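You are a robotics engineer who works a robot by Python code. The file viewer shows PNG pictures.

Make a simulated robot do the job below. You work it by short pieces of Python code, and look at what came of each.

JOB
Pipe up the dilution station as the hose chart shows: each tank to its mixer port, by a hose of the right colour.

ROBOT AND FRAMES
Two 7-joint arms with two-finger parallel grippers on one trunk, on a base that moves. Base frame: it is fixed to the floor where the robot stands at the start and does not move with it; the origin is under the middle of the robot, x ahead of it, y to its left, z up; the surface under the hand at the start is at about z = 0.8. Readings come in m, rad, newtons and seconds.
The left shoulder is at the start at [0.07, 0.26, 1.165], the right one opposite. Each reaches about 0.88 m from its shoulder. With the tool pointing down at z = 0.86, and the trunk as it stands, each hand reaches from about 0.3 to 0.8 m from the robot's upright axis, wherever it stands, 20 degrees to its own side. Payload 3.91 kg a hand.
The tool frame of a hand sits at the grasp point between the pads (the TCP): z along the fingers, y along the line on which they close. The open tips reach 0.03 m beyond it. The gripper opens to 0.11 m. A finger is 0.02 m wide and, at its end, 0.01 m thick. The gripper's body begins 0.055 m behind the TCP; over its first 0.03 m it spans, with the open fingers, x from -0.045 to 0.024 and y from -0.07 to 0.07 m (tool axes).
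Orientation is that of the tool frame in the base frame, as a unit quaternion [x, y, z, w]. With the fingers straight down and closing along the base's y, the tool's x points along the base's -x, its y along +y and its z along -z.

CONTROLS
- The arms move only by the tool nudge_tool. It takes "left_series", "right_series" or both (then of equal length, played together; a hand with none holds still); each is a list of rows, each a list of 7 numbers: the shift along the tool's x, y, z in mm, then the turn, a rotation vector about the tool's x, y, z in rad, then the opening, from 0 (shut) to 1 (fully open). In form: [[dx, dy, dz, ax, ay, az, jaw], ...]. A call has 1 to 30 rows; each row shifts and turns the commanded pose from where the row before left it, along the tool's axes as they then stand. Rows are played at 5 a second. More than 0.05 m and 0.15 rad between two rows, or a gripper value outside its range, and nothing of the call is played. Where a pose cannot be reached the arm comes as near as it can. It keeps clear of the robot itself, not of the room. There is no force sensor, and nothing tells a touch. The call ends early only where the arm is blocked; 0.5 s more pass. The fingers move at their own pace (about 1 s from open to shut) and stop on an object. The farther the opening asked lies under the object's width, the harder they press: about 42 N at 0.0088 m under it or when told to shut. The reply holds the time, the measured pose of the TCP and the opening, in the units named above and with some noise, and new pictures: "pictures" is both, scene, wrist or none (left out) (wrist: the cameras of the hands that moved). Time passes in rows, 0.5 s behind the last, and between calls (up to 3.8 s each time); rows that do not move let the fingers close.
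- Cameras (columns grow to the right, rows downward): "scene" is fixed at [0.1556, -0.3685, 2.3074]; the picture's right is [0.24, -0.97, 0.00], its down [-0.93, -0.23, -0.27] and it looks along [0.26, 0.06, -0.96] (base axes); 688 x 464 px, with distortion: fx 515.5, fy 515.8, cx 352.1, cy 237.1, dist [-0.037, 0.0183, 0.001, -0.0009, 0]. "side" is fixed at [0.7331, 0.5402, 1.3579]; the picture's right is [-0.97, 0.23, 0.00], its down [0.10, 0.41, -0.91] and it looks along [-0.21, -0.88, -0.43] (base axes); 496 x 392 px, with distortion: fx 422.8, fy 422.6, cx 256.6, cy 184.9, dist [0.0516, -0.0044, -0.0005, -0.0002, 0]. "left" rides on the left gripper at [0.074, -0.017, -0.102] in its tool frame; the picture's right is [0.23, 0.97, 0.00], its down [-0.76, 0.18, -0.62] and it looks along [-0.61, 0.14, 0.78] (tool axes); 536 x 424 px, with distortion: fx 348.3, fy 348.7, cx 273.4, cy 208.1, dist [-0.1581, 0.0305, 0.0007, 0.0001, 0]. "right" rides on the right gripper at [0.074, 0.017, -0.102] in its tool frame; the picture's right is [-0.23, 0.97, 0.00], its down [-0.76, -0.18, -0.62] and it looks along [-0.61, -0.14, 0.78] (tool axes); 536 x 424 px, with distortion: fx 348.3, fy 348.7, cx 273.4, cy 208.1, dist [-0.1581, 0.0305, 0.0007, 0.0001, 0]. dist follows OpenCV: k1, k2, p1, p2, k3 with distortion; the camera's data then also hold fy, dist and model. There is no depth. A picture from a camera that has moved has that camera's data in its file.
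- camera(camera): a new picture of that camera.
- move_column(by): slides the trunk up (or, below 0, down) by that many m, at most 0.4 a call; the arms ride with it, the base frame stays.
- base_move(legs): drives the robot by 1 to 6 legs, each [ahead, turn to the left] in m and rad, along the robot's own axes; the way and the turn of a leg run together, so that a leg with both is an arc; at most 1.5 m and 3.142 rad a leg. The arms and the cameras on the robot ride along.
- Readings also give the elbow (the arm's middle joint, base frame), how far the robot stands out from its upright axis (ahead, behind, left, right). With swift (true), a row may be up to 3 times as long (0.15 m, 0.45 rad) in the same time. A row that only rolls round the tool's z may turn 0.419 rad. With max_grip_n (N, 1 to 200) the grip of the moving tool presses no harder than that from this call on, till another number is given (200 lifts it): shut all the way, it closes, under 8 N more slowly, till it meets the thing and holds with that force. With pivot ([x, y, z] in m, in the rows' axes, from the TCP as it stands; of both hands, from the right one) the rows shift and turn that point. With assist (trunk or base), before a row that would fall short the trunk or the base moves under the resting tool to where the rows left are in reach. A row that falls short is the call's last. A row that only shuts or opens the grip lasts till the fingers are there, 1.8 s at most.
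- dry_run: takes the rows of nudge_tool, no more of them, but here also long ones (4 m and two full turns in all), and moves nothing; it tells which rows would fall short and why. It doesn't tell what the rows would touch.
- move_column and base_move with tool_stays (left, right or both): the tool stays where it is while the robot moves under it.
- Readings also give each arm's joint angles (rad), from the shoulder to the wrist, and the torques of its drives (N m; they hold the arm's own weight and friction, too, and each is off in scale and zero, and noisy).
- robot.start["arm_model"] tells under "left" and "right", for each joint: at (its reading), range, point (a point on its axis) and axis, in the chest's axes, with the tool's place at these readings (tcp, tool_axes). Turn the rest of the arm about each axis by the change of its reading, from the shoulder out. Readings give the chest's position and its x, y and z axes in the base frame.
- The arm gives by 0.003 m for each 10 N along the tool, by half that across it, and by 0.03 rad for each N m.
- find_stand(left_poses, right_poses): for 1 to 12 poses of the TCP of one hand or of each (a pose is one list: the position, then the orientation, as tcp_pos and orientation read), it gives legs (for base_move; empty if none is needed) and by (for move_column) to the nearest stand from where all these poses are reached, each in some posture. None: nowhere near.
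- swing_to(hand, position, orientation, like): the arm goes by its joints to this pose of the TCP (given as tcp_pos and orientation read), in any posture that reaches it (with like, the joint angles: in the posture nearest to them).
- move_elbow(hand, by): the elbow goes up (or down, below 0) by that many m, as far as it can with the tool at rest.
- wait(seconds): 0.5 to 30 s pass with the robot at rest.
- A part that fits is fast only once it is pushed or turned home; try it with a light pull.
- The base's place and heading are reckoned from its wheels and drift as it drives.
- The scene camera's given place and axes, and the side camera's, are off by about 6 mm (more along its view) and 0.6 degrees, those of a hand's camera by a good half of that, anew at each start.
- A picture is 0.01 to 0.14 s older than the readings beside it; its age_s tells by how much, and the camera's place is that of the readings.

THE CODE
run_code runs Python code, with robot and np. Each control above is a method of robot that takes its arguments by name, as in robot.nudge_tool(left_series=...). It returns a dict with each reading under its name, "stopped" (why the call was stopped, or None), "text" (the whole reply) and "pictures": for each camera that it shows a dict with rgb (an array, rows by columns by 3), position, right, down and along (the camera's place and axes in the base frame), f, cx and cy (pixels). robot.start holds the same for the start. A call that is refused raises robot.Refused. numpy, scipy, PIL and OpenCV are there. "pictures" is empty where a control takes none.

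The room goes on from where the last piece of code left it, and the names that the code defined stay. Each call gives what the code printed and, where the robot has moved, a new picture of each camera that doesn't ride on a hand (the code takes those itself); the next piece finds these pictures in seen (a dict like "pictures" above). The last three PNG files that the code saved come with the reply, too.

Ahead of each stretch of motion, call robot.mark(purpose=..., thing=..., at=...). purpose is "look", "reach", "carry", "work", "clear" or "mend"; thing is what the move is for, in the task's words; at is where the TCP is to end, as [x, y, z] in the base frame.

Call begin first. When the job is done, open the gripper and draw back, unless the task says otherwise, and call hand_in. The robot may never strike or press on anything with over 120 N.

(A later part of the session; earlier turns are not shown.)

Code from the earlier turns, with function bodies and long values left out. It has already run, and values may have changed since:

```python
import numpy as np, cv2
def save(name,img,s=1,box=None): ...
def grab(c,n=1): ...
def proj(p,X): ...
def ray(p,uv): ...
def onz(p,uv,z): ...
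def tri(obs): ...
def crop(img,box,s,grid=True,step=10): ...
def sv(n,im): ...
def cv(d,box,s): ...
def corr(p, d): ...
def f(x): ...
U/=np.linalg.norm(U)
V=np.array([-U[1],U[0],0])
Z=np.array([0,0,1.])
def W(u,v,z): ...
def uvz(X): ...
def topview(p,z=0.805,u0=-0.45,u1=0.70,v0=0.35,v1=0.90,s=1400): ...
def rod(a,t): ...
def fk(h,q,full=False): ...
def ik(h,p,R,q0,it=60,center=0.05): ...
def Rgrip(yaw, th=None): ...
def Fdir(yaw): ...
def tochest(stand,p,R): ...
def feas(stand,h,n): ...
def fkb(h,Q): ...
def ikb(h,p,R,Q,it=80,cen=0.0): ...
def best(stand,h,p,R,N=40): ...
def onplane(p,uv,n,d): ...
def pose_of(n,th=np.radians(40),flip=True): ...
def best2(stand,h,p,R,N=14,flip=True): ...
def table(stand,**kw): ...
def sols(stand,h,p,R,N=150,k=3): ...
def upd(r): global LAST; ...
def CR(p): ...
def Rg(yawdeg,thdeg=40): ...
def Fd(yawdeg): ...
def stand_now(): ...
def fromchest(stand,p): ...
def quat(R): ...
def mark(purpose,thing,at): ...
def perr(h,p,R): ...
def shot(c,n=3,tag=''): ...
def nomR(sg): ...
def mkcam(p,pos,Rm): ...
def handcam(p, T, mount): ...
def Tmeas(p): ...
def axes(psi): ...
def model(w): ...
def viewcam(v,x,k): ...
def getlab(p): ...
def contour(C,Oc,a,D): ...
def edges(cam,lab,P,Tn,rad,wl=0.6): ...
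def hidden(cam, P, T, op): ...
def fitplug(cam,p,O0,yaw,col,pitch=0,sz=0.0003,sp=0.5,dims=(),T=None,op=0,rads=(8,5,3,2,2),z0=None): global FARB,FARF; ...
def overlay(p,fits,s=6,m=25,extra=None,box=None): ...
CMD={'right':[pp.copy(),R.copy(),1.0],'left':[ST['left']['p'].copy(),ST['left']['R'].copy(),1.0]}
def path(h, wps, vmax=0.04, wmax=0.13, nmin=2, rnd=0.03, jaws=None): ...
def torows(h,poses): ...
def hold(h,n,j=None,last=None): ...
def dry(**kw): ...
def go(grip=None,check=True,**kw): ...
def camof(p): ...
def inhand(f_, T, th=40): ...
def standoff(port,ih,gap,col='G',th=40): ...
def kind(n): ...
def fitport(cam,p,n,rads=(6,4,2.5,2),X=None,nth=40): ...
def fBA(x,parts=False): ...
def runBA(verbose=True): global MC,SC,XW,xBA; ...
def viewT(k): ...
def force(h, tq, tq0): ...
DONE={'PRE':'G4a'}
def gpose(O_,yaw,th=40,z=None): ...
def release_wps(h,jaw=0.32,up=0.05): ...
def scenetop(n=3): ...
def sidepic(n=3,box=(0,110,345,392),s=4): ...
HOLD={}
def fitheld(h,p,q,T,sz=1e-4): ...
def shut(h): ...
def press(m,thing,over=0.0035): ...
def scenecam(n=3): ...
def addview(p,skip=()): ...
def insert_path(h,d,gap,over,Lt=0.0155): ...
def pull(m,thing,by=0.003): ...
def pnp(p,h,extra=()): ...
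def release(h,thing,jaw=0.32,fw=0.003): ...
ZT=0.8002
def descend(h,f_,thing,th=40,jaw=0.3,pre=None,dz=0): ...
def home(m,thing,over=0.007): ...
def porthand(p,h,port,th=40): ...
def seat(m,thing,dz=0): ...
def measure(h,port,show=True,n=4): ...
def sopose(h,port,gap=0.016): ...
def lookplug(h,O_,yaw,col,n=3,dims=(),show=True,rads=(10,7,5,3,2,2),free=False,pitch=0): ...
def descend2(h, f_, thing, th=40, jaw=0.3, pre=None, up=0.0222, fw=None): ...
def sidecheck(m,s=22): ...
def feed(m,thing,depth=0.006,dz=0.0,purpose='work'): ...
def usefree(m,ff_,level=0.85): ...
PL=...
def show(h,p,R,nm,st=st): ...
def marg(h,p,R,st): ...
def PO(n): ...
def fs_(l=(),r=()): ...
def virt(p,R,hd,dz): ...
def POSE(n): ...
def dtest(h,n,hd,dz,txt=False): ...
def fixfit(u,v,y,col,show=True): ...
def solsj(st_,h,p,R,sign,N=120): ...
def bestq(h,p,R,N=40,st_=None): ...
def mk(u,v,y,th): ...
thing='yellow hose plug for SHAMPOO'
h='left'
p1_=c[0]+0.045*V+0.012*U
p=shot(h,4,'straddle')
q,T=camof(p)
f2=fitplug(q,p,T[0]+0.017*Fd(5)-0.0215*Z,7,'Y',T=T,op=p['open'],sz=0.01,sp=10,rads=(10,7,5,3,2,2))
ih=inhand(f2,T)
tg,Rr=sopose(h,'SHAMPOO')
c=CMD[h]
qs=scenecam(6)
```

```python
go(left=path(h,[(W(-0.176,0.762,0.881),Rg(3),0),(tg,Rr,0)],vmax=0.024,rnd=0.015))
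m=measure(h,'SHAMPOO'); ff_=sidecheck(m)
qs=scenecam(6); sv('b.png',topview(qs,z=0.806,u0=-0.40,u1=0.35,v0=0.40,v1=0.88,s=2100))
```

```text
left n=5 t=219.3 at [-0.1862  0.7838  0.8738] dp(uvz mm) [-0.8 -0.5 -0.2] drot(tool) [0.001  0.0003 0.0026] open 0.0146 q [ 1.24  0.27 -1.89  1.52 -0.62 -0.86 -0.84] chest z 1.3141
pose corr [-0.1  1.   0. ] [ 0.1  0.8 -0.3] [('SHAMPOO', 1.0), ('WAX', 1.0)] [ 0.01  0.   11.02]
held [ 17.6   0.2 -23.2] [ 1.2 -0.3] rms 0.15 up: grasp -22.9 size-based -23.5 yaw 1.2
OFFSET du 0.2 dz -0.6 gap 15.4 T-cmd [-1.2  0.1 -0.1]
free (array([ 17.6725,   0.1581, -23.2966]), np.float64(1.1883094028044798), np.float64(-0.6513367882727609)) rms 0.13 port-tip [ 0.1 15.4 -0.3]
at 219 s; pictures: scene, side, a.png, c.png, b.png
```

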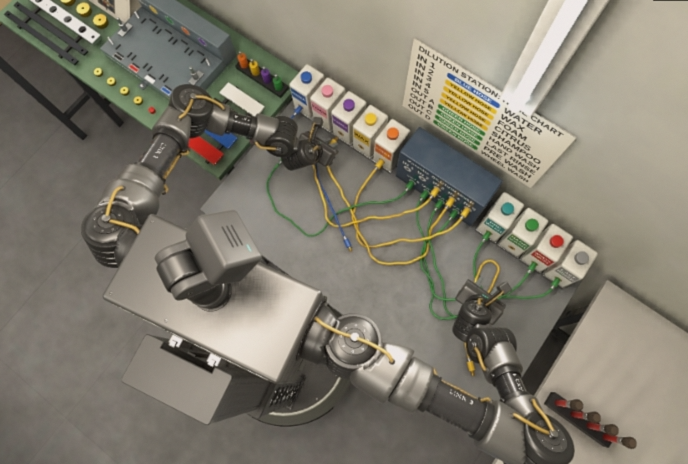

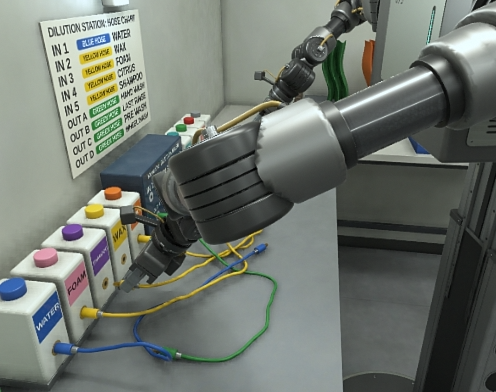

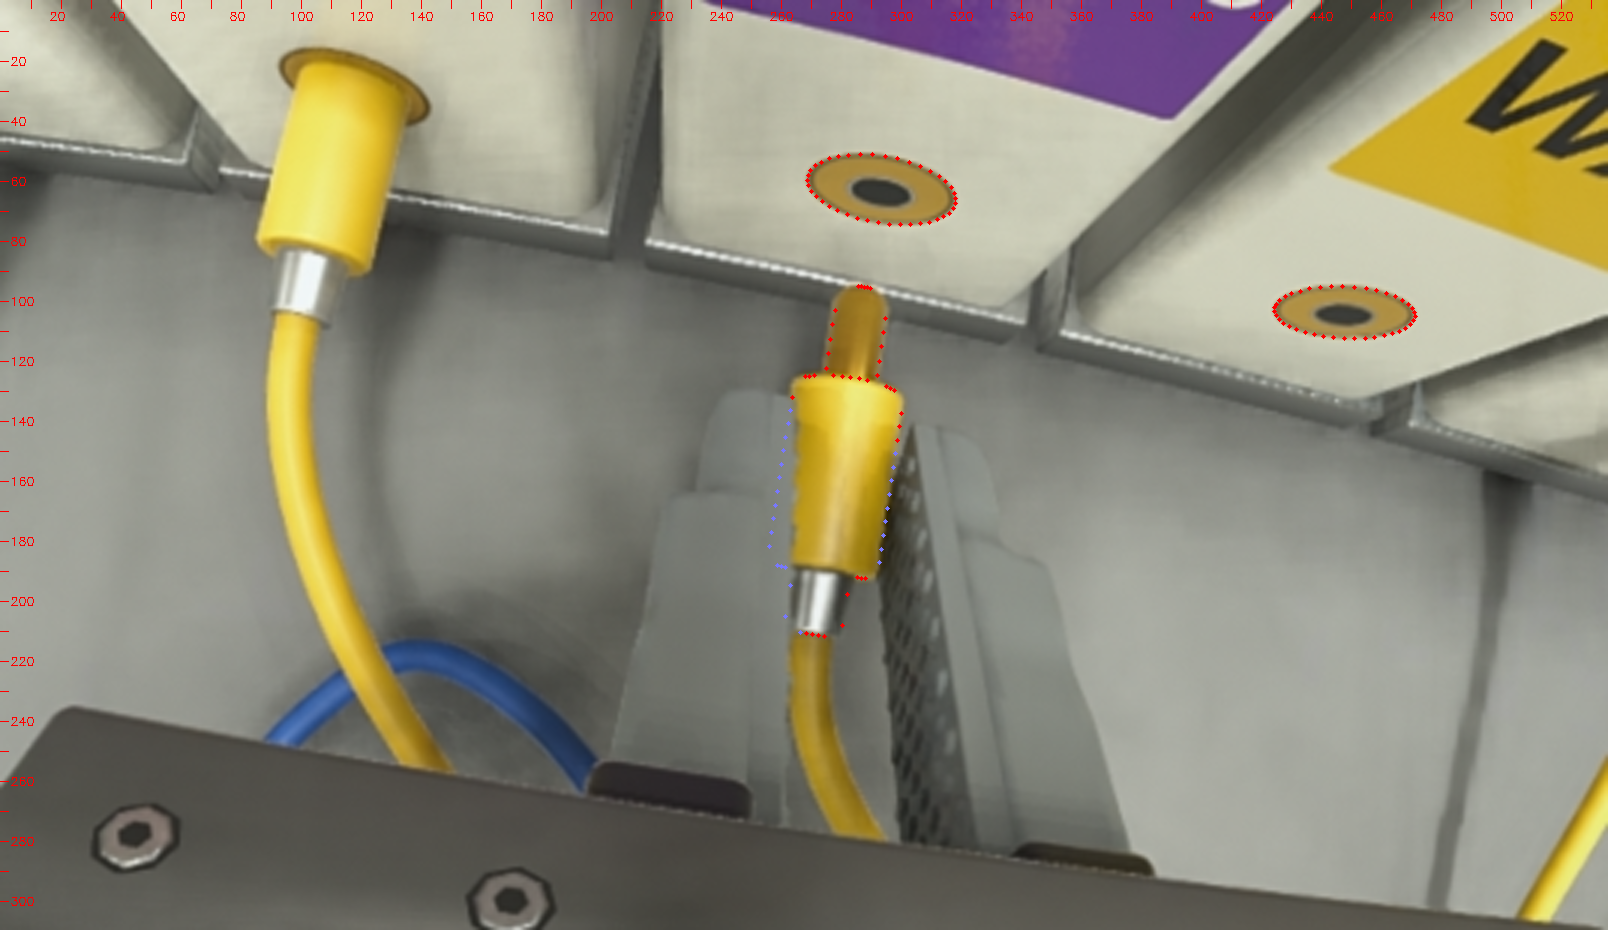

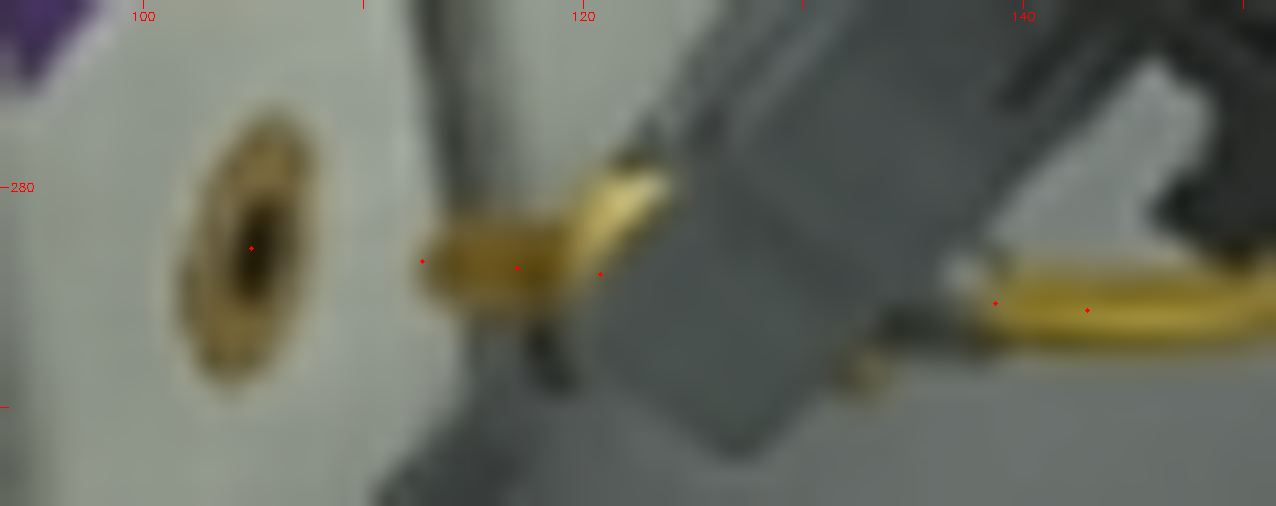

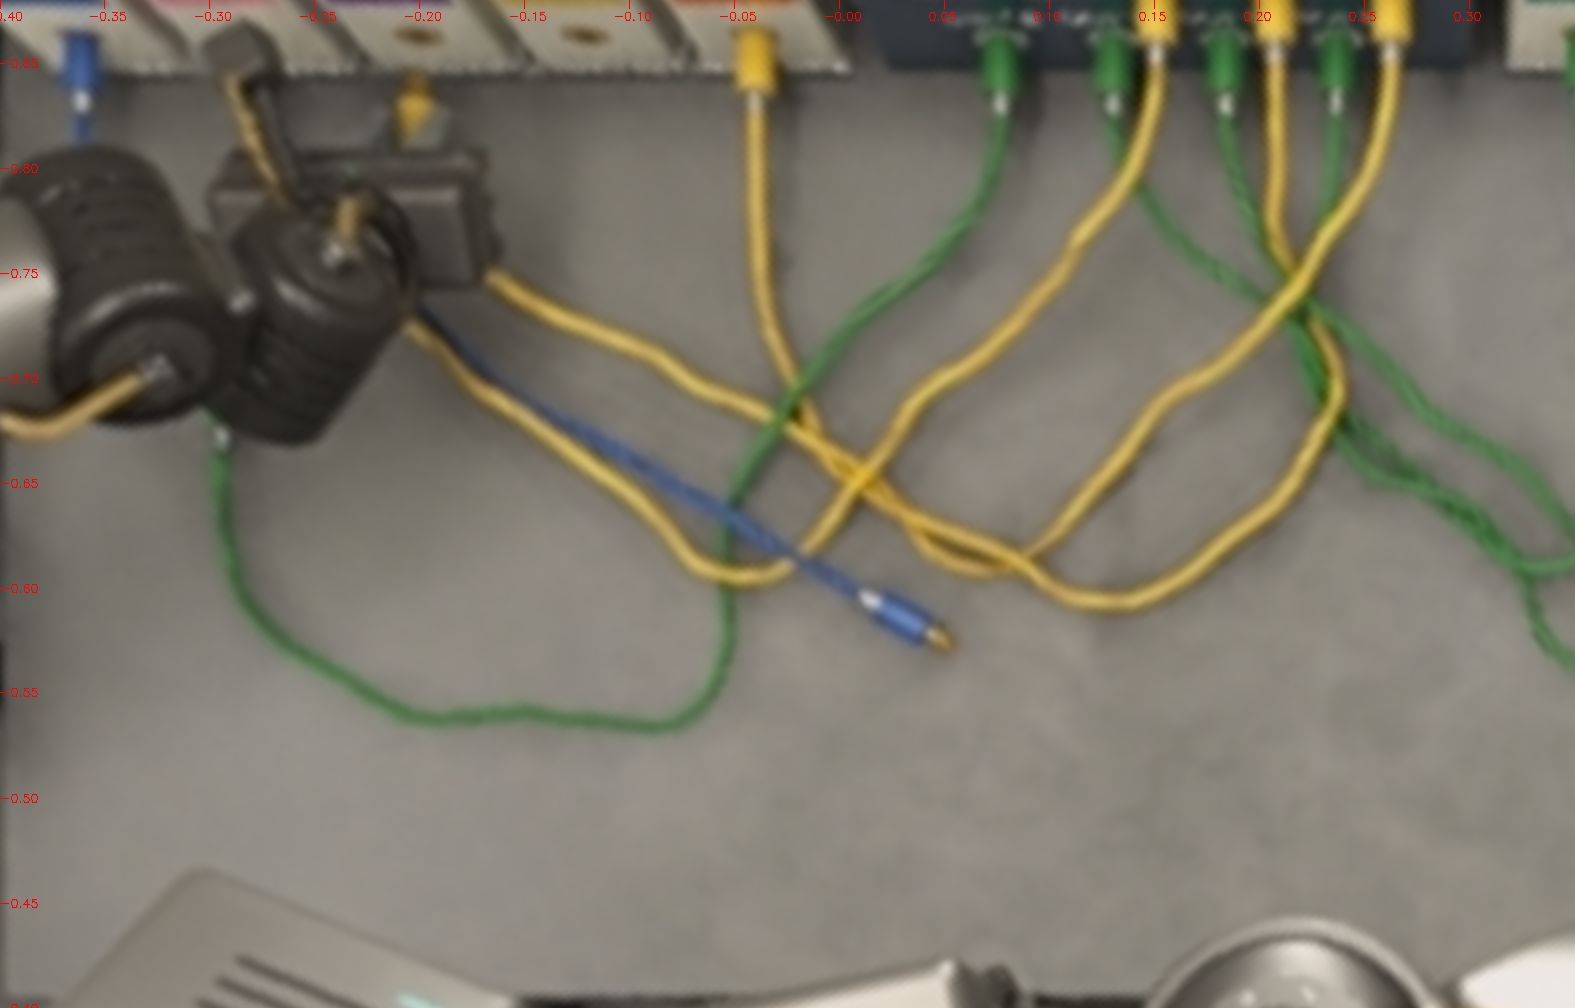

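```python
ok=seat(m,thing,dz=0.0001); print(ok)
qs=scenecam(8); sv('b.png',topview(qs,z=0.806,u0=-0.40,u1=0.35,v0=0.40,v1=0.88,s=2100))
a=fitplug(qs,qs,W(0.03,0.586,0.808),-120,'B',rads=(3,2,2)); PL['B1']=(uvz(a['O'])[0],uvz(a['O'])[1],a['yaw']); print(PL['B1'])
```

```text
left n=5 t=220.6 at [-0.186   0.8045  0.8734] dp(uvz mm) [-0.7 -2.2 -0.2] drot(tool) [0.0013 0.0022 0.0028] open 0.0146 q [ 1.24  0.24 -1.88  1.43 -0.61 -0.8  -0.88] chest z 1.3156
force [ 2.9  3.7 -1.8]
tip-port (u,v,z mm), if the plug has not slipped [ 0.1  4.9 -0.3] ['SHAMPOO', 'WAX']
left n=3 t=221.6 at [-0.1872  0.8161  0.8749] dp(uvz mm) [-1.9 -6.2  1.3] drot(tool) [ 0.003  -0.0067  0.0051] open 0.0146 q [ 1.25  0.22 -1.88  1.37 -0.61 -0.76 -0.9 ] chest z 1.3143
push force [ 5.5 13.  -4.1]
seated: port in hand (array([ 31.4,  -2. , -26.8]), ['SHAMPOO', 'WAX']) plug [ 17.6   0.2 -23.2]
left n=2 t=222.3 at [-0.1872  0.8157  0.8744] dp(uvz mm) [-1.9  3.9  0.8] drot(tool) [0.002  0.0023 0.0009] open 0.0146 q [ 1.25  0.23 -1.88  1.4  -0.59 -0.78 -0.9 ] chest z 1.3151
force change [ -5.7 -17.2   3.1] tcp moved [-0.1 -0.4 -0.5]
pulled: port in hand (array([ 36. ,  -6.9, -31.3]), ['SHAMPOO', 'WAX'])
True
(np.float64(0.030379187944565914), np.float64(0.5852521248672612), np.float64(-119.16898614075497))
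at 222 s; pictures: scene, side, a.png, b.png
```

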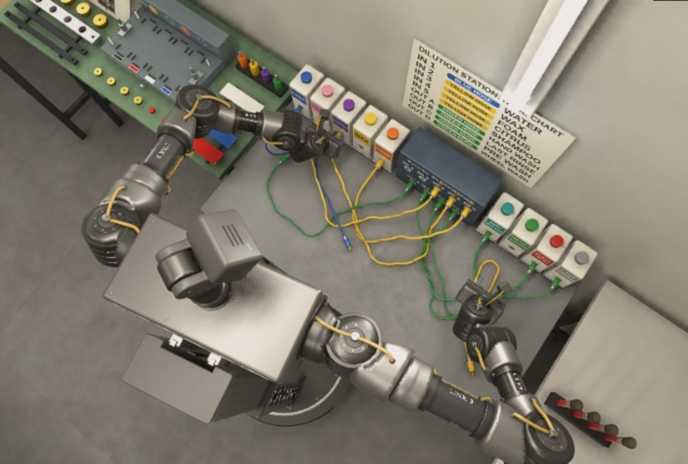

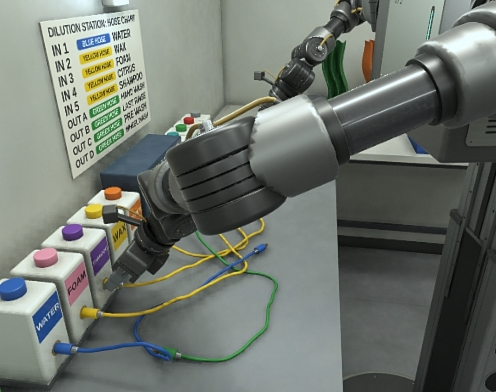

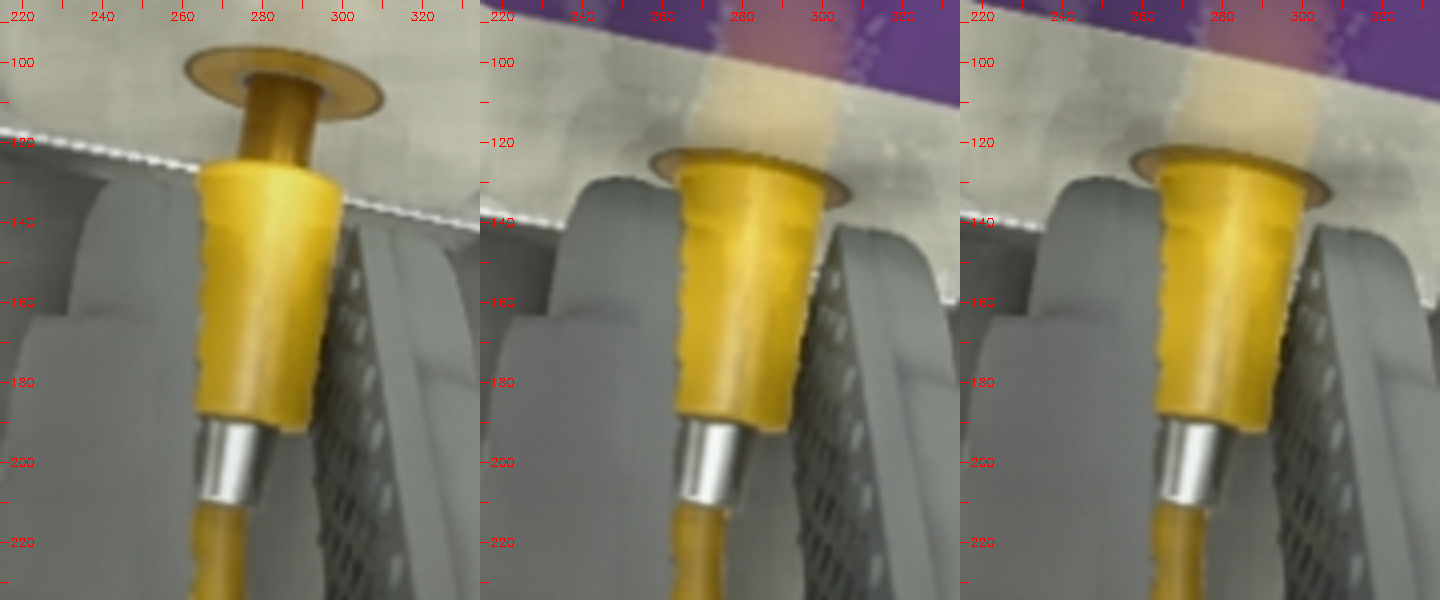

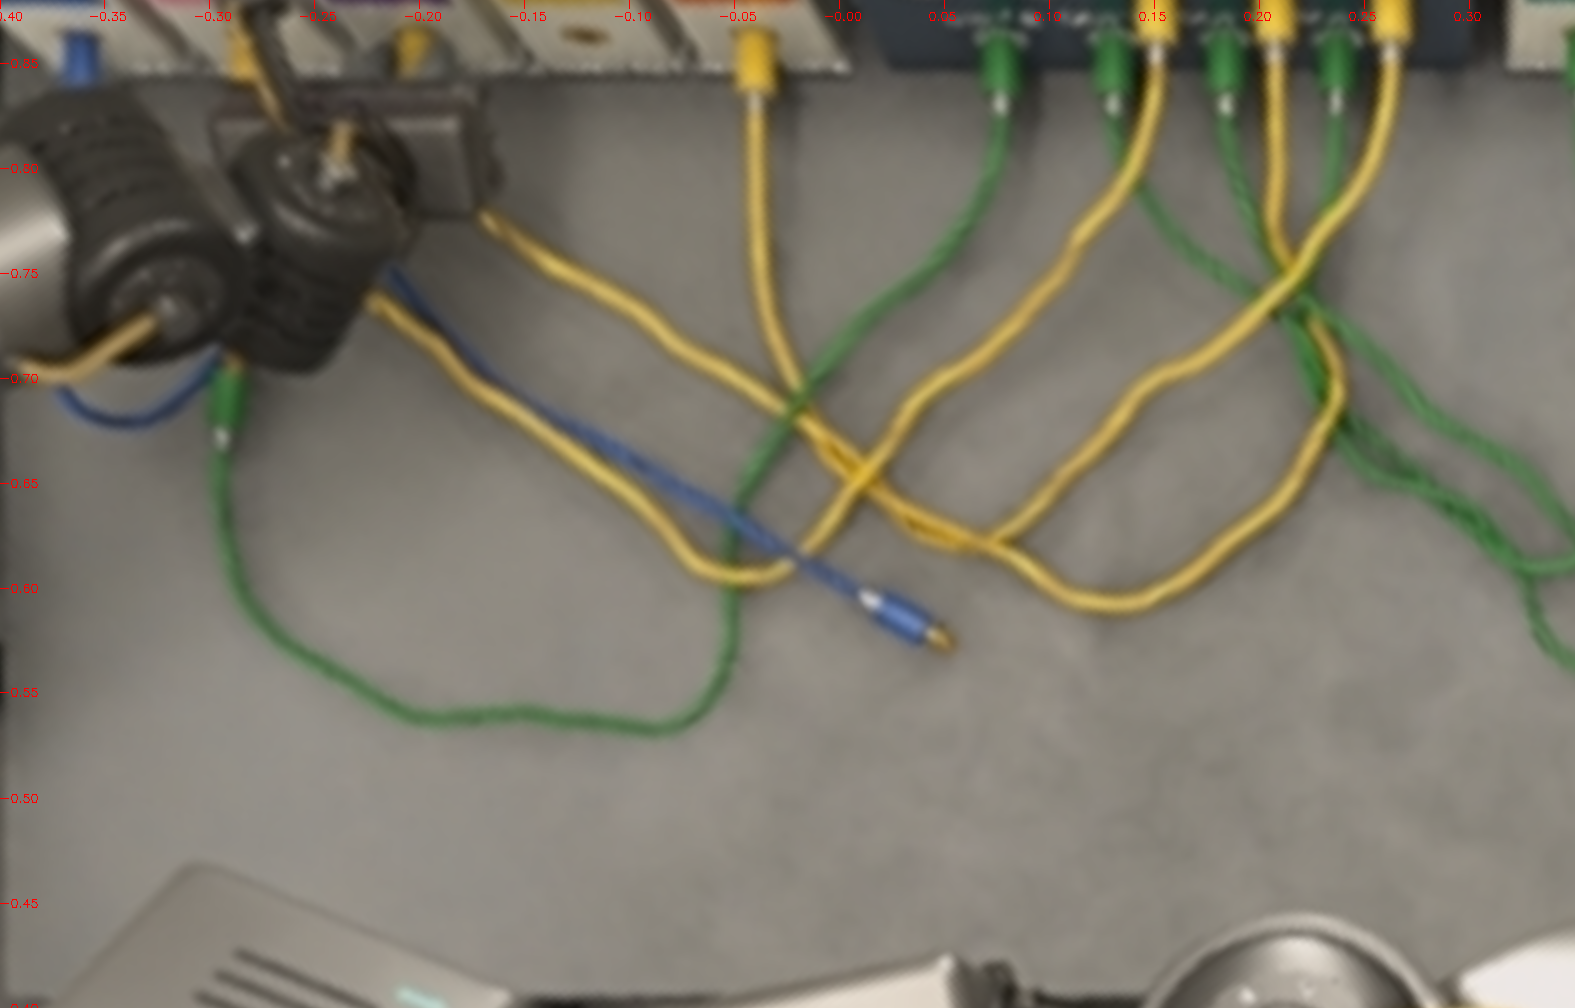

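```python
DONE['SHAMPOO']='Y2a'
g,Rr=POSE('B1'); c=CMD['left']; so=XW['IN1']-0.061*V+0.023*Z
wA=[(c[0]+0.045*Z-0.035*V,c[1],0.3),(W(-0.08,0.66,0.94),Rg(-70),0.3),(g+0.06*Z,Rr,0.3)]
wB=[(g+0.05*Z,Rg(-112),0),(W(0.03,0.66,0.945),Rg(-55),0),(W(0.052,0.745,0.945),Rg(-5),0),(so,Rg(0),0)]
print(dry(left=wA+[(g,Rr,0.3)]+wB+[(so+0.02*V,Rg(0),0),(so+0.04*V,Rg(0),0),(so+0.005*V+0.045*Z,Rg(0),0)]))
```

```text
every row is in reach
at 222 s; pictures: scene, side
```

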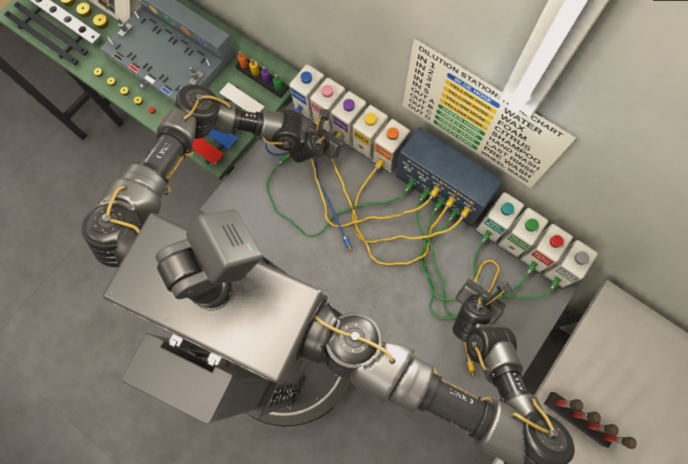

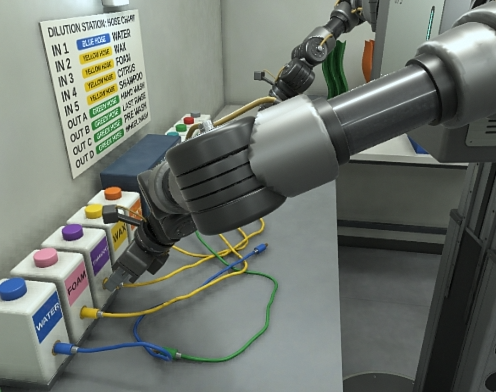

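```python
release('left',thing,jaw=0.3,fw=0.0035)
thing='blue hose plug for IN 1'; mark('reach',thing,g); c=CMD['left']
go(left=path('left',[(c[0]+0.045*Z-0.035*V,c[1],0.3),(W(-0.08,0.66,0.94),Rg(-70),0.3),(g+0.06*Z,Rr,0.3)],vmax=0.035,wmax=0.13,rnd=0.03))
h='left'; u,v,y=PL['B1']; f_=lookplug(h,W(u,v,0.808),y,'B')
ff_=fitplug(camof(f_['p'])[0],f_['p'],f_['O'],f_['yaw'],'B',T=f_['T'],op=f_['p']['open'],sz=0.01,sp=10); print('size-based',uvz(ff_['O']),ff_['pitch'])
```

```text
left n=2 t=222.7 at [-0.1867  0.8158  0.8744] dp(uvz mm) [-1.4  0.5  0.8] drot(tool) [ 0.0005  0.0009 -0.0017] open 0.0333 q [ 1.24  0.23 -1.88  1.38 -0.59 -0.76 -0.9 ] chest z 1.3153
left n=20 t=227.2 at [0.0165 0.5926 0.8917] dp(uvz mm) [ 0.8 -0.9  0.5] drot(tool) [-0.0046  0.0035  0.0021] open 0.0333 q [ 1.41 -0.02 -2.17  1.5  -0.45  0.36 -2.27] chest z 1.3138
plug [0.0307 0.5845 0.8081] yaw -118.8 pitch -4.2 rms 0.15 used 57 T-cmd [ 0.  -0.9 -0.4]
size-based [0.0306 0.5846 0.8085] -4.522881936785006
at 227 s; pictures: scene, side, a.png
```

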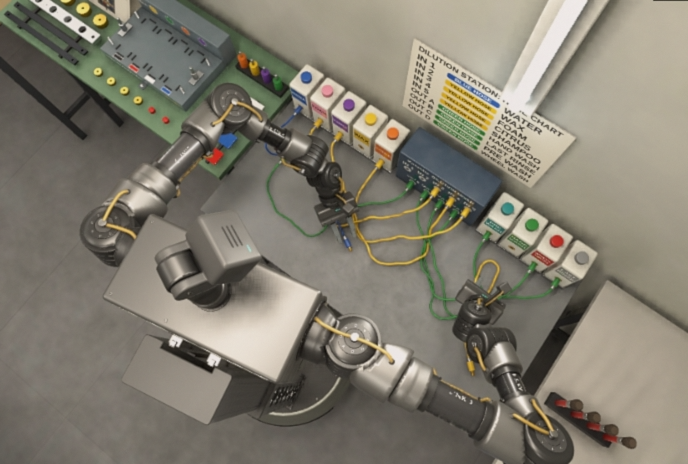

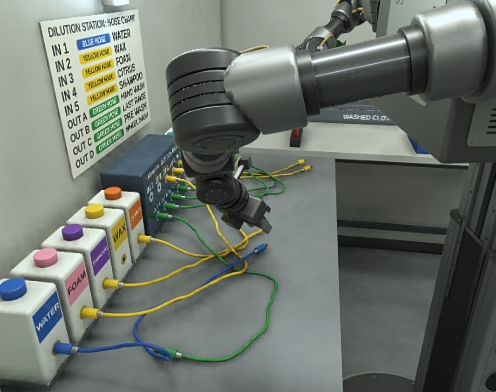

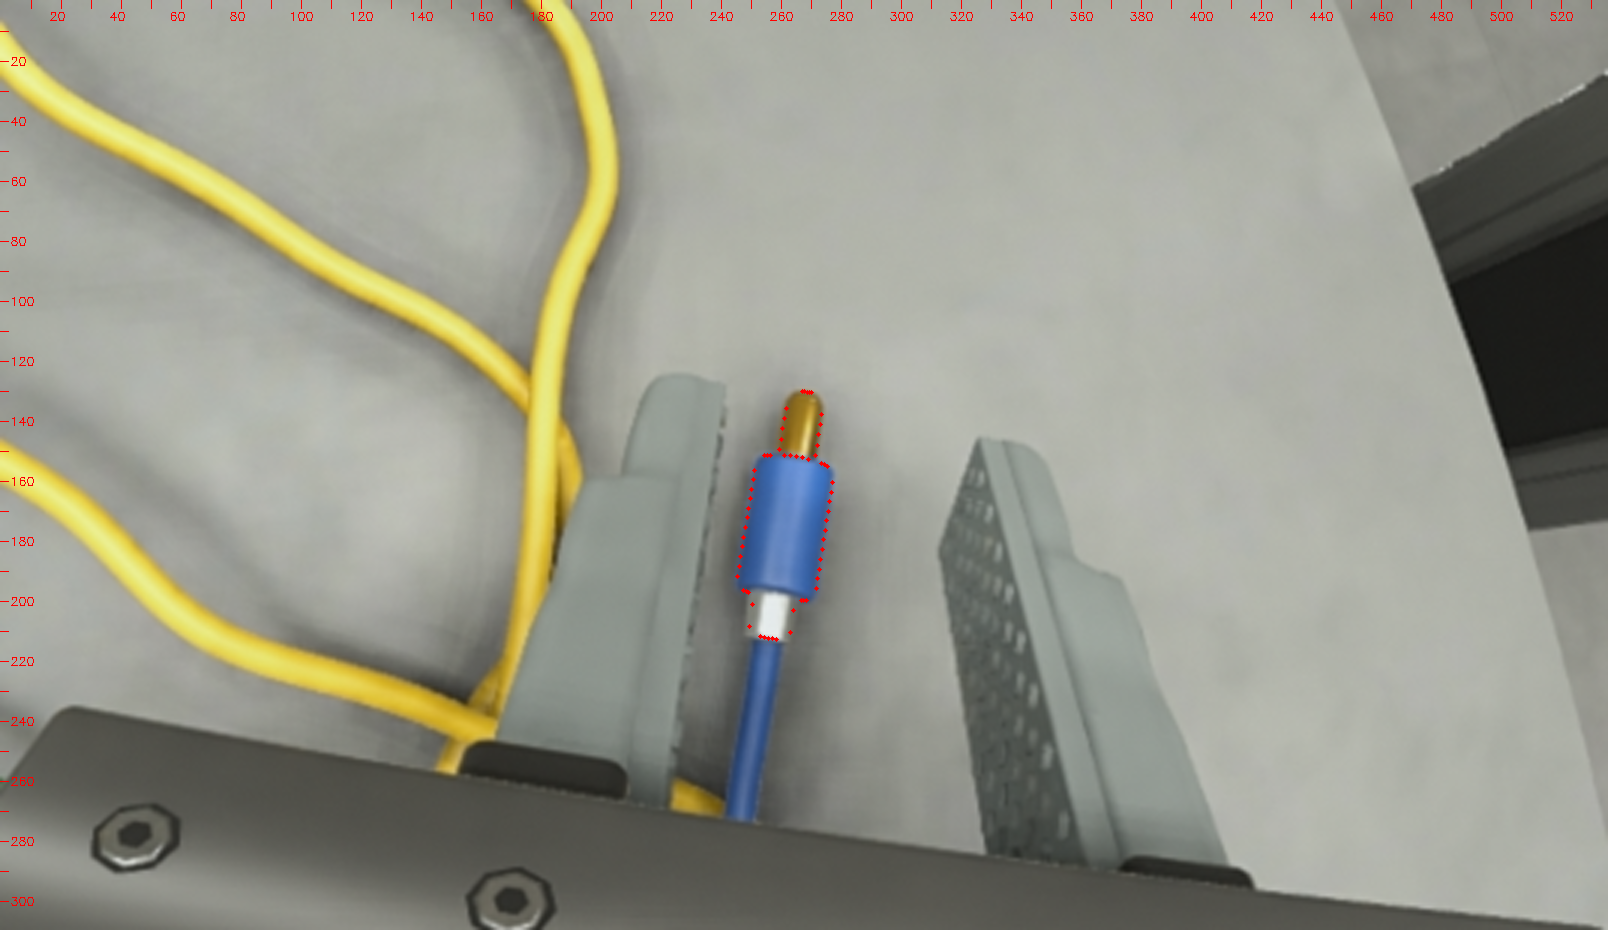

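```python
ff_['T']=f_['T']; ff_['p']=f_['p']; ff_['O'][2]=0.8089
f2=descend2(h,ff_,thing,jaw=0.26,up=0.0228)
sv('a.png',overlay(f2['p'],[f2],3,box=(0,0,536,310)))
```

```text
finger low 0.8031065313731336
left n=5 t=228.8 at [0.0163 0.5929 0.8329] dp(uvz mm) [-1.1  0.2 -0.5] drot(tool) [-0.0004 -0.0025  0.0007] open 0.0282 q [ 1.32 -0.09 -2.23  1.37 -0.45  0.31 -2.31] chest z 1.3138
straddle: world pitch -5.2, level at tilt 40.5 [ 17.5  -0.5 -21.9] [ 0.2 -0. ] rms 0.13
at 229 s; pictures: scene, side, a.png
```

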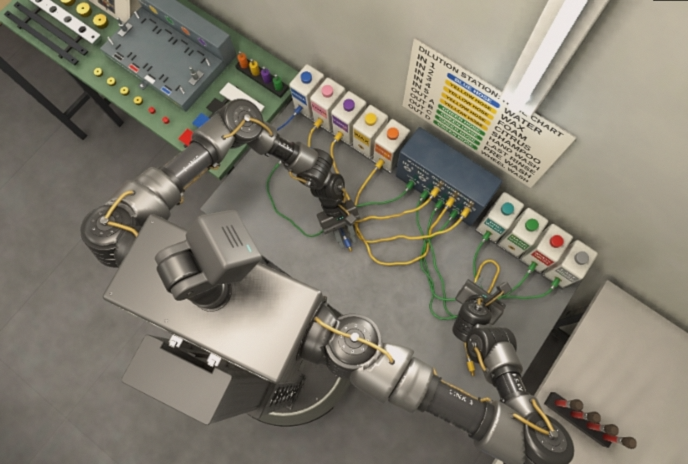

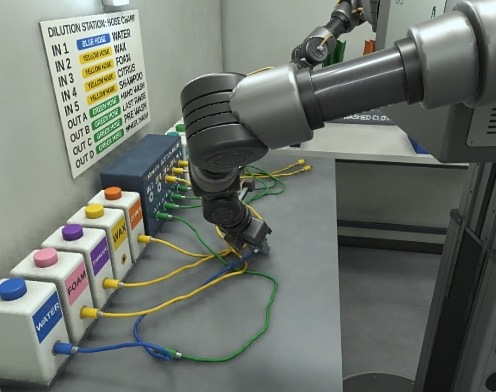

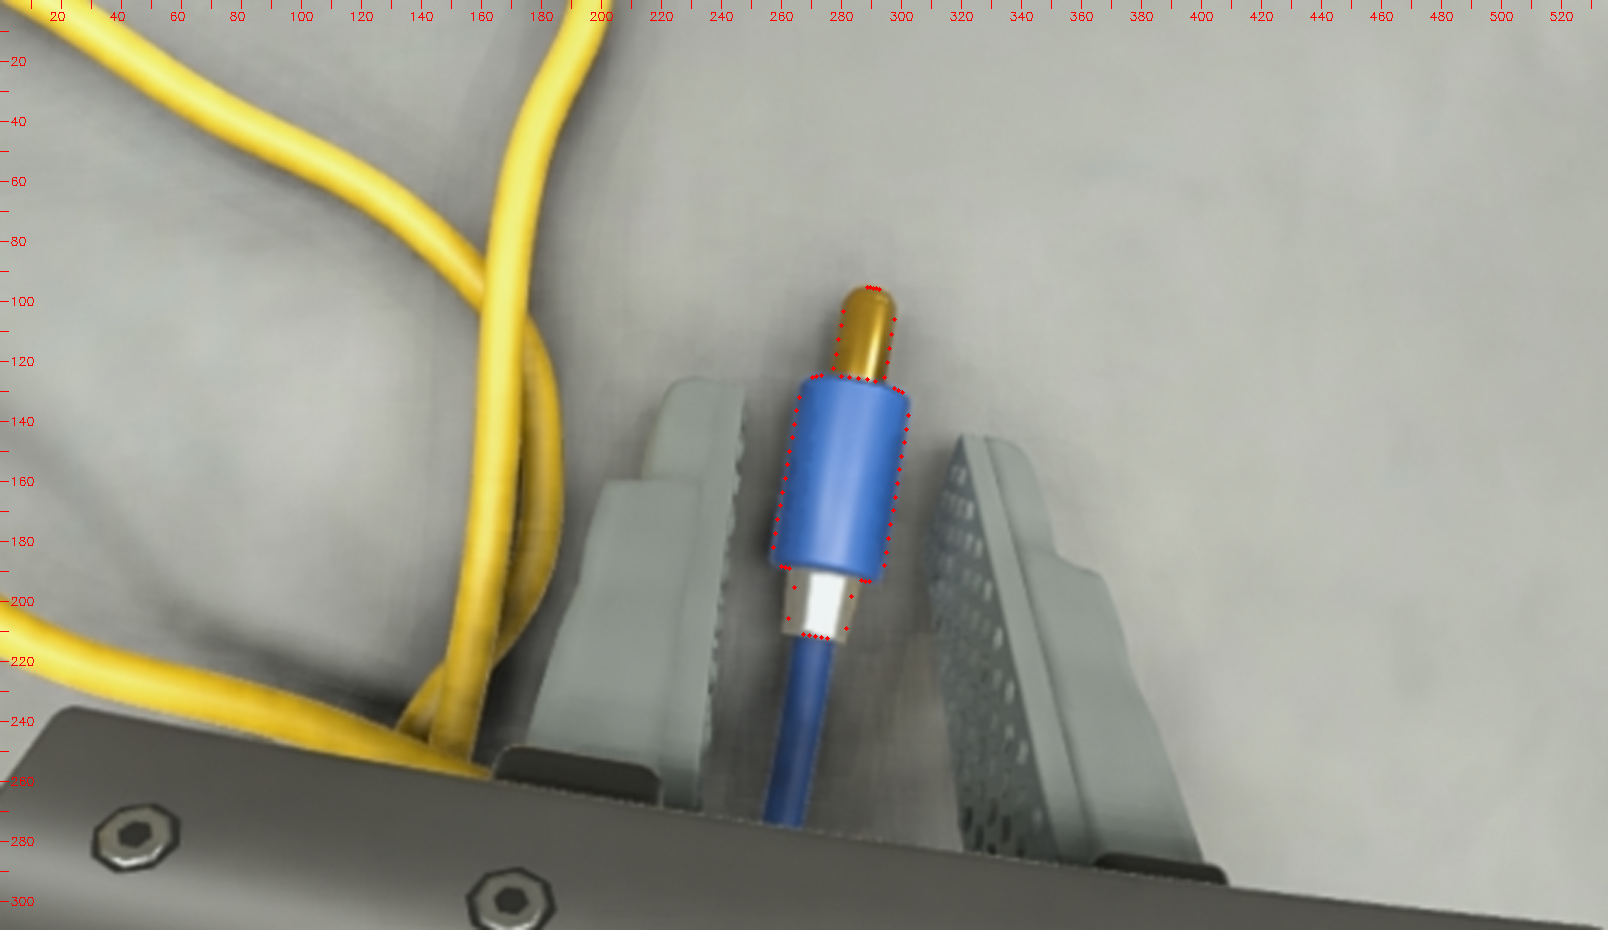

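```python
f3=shut(h)
tg,Rr=sopose(h,'IN1'); mark('carry',thing,tg); c=CMD[h]
ps=path(h,[(c[0]+0.05*Z,Rg(-112,38),0),(W(0.025,0.66,0.945),Rg(-55),0),(W(0.052,0.745,0.945),Rg(-5),0),(tg,Rr,0)],vmax=0.03,wmax=0.13,rnd=0.025)
go(left=ps)
m=measure(h,'IN1'); ff_=sidecheck(m)
qs=scenecam(6); sv('b.png',topview(qs,z=0.806,u0=-0.40,u1=0.35,v0=0.40,v1=0.88,s=2100))
```

```text
left n=1 t=229.5 at [0.0153 0.5928 0.8338] dp(uvz mm) [-2.2  0.1  0.4] drot(tool) [-0.0004 -0.0025  0.0007] open 0.0144 q [ 1.33 -0.09 -2.23  1.38 -0.46  0.31 -2.31] chest z 1.3138
held [ 17.5   0.3 -21.9] [ 0.2 -0.1] rms 0.14
left n=19 t=233.8 at [0.0568 0.7855 0.9318] dp(uvz mm) [-0.4  0.4 -1.2] drot(tool) [-0.0043 -0.0043  0.0011] open 0.0144 q [ 1.24 -0.34 -1.72  1.08 -1.01 -0.9  -0.58] chest z 1.3141
pose corr [-1.2  0.8  0.7] [-0.4  1.1 -0.2] [('WAX', 0.57), ('IN1', 1.0), ('IN2', 1.0)] [ 0.07 -0.   12.14]
held [ 17.7  -0.  -22.7] [-0.2 -0. ] rms 0.14 up: grasp -21.9 size-based -23.5 yaw -0.4
OFFSET du -0.6 dz 0.1 gap 14.8 T-cmd [-1.5  0.7 -0.1]
free (array([ 18.097 ,  -0.2232, -24.0997]), np.float64(-0.044794340896577904), np.float64(0.66869045720745)) rms 0.16 port-tip [-0.8 14.3  1.1]
at 234 s; pictures: scene, side, a.png, c.png, b.png
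```

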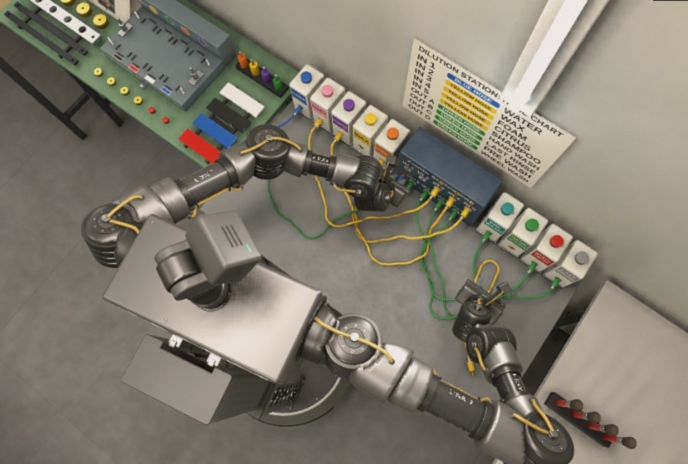

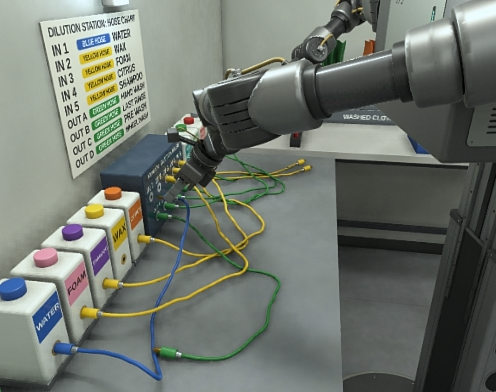

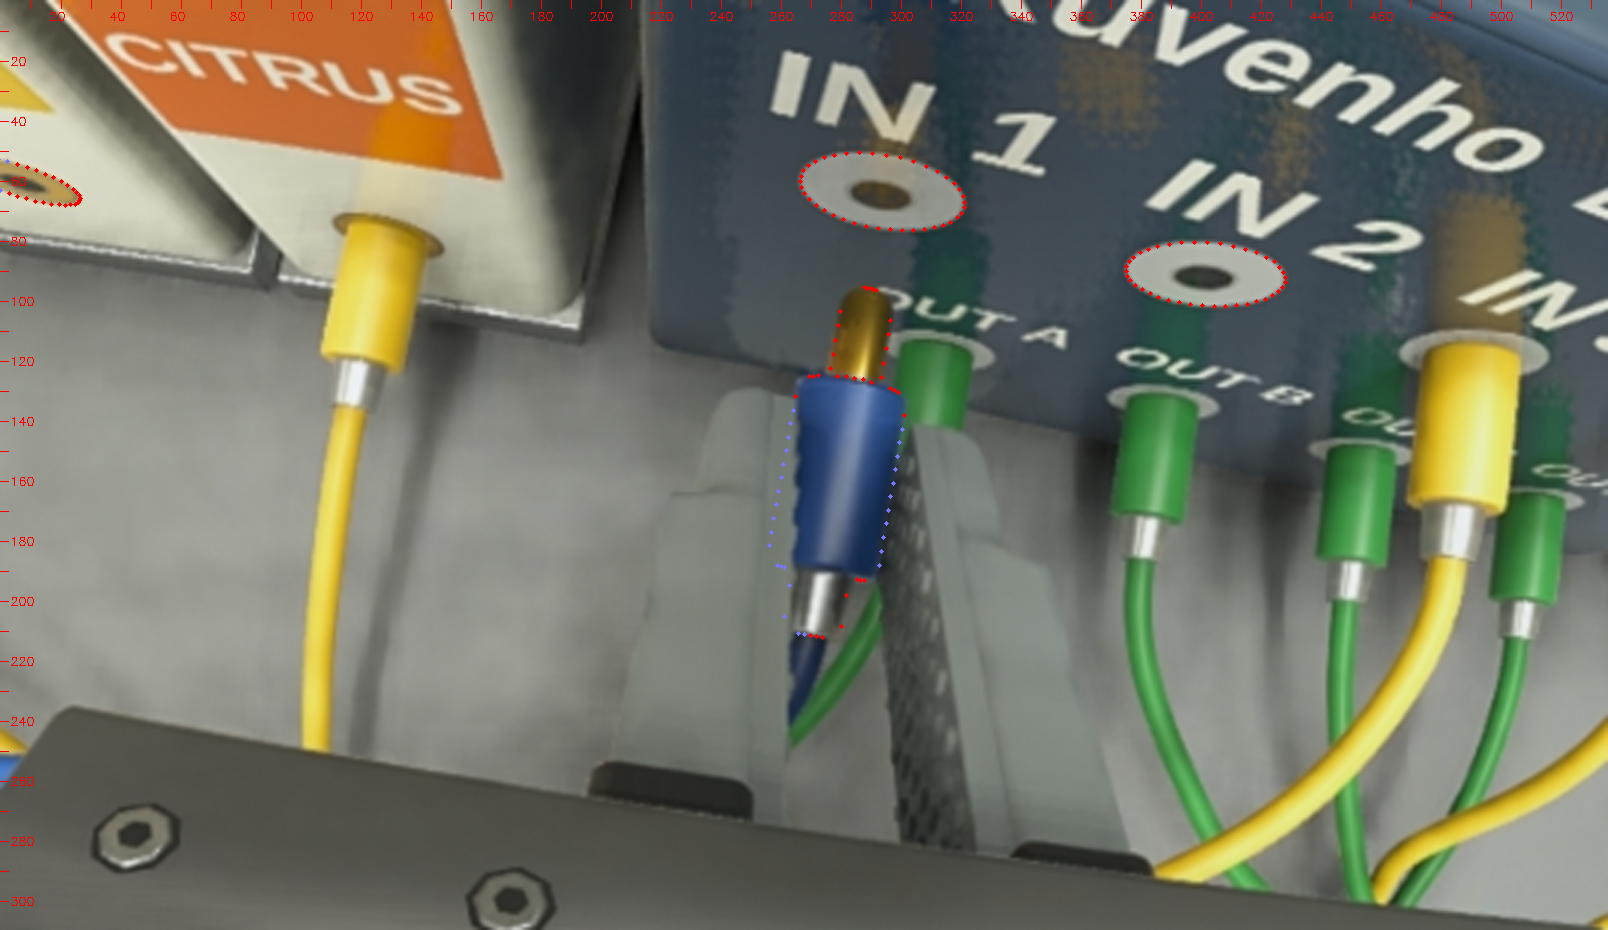

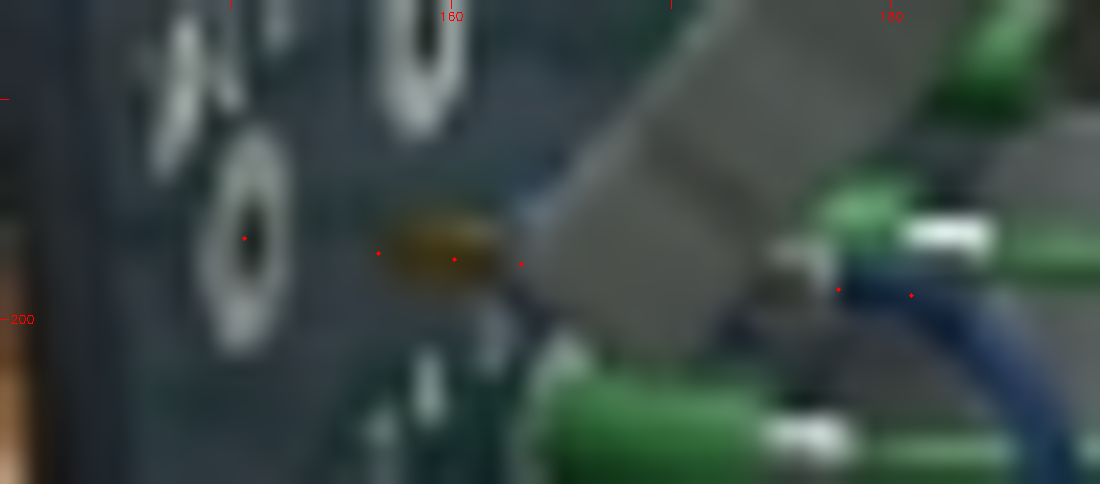

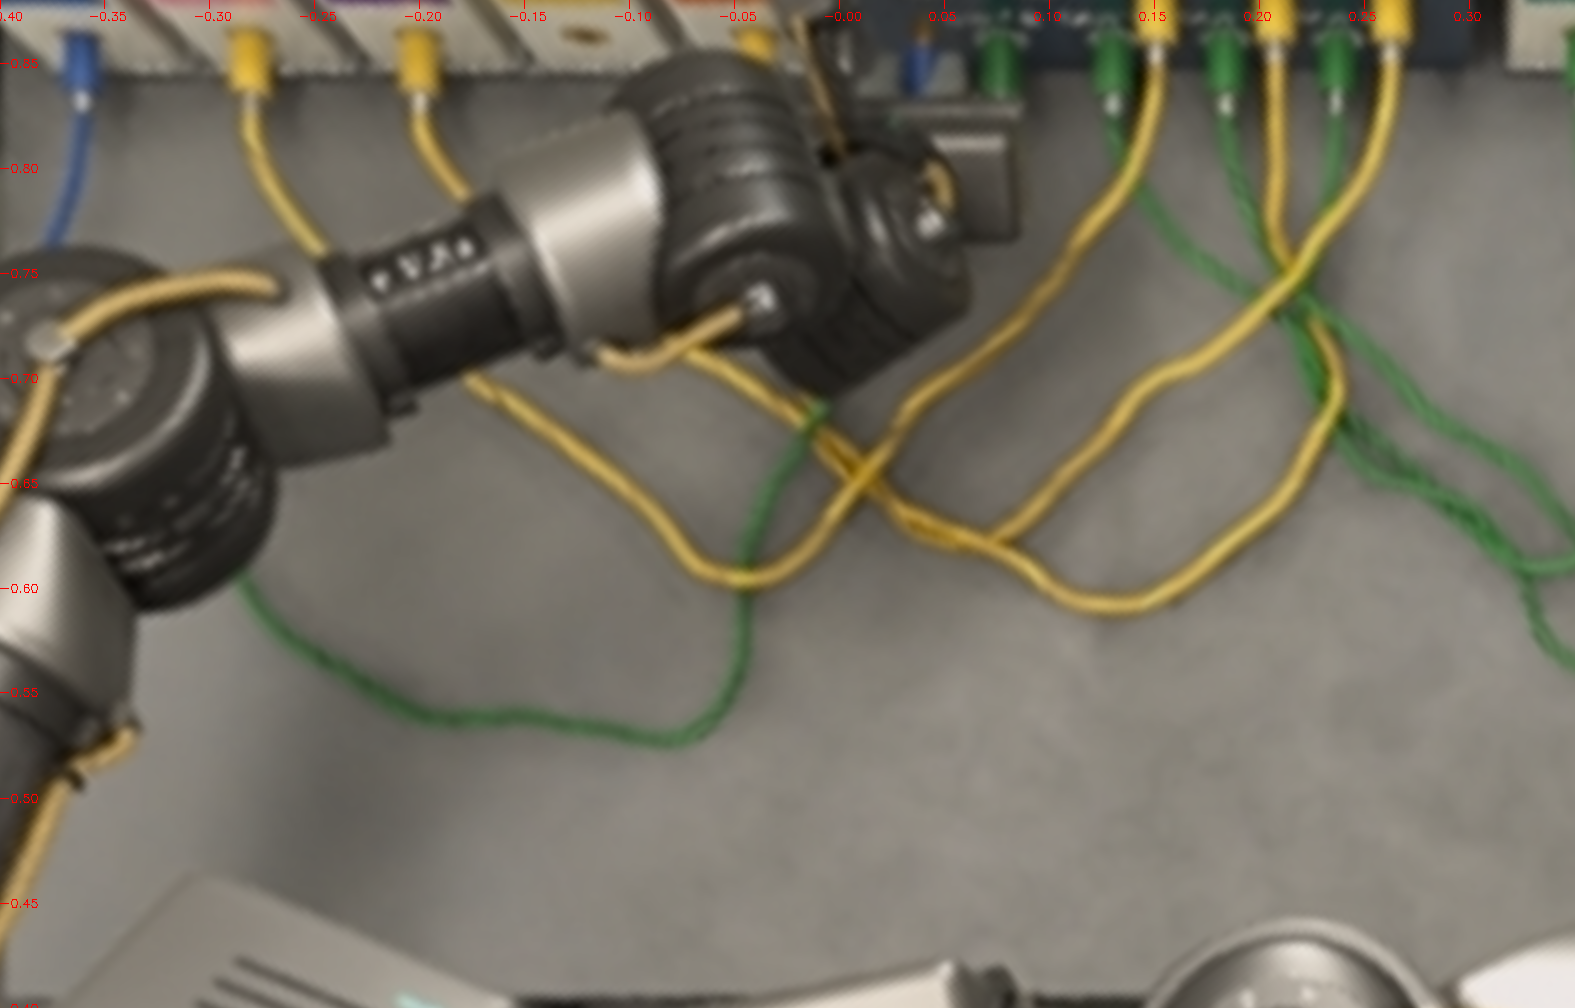

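```python
print(dry(left=[(CMD[h][0]+0.02*V,CMD[h][1],0),(CMD[h][0]+0.039*V,CMD[h][1],0)]))
ok=seat(m,thing,dz=0.0); print(ok)
sv('c.png',sidepic(6,(40,180,345,392),5))
```

```text
every row is in reach
left n=5 t=235.3 at [0.0556 0.8051 0.9336] dp(uvz mm) [-1.  -1.8  0.5] drot(tool) [-0.0026 -0.0022 -0.0025] open 0.0144 q [ 1.25 -0.35 -1.74  0.99 -0.95 -0.83 -0.65] chest z 1.3147
force [ 2.9  3.8 -2.6]
tip-port (u,v,z mm), if the plug has not slipped [-0.2  5.   0.5] ['IN1', 'IN2']
left n=3 t=236.4 at [0.0578 0.8165 0.9338] dp(uvz mm) [ 1.2 -6.   0.7] drot(tool) [ 0.0017 -0.012  -0.0017] open 0.0144 q [ 1.25 -0.38 -1.74  0.92 -0.92 -0.79 -0.7 ] chest z 1.3155
push force [ 7.4 15.  -5.8]
seated: port in hand (array([ 29.3,   1.6, -20.5]), ['IN1', 'IN2']) plug [ 17.7  -0.  -22.7]
left n=2 t=237.1 at [0.0559 0.8146 0.9319] dp(uvz mm) [-0.6  2.7 -1.2] drot(tool) [-0.0006  0.006  -0.0034] open 0.0144 q [ 1.25 -0.36 -1.74  0.96 -0.92 -0.82 -0.68] chest z 1.3145
force change [-10.3 -21.9   2.1] tcp moved [-1.8 -1.8 -1.9]
pulled: port in hand (array([ 31.8,   3.1, -14.8]), ['IN1', 'IN2'])
True
at 237 s; pictures: scene, side, a.png, c.png
```

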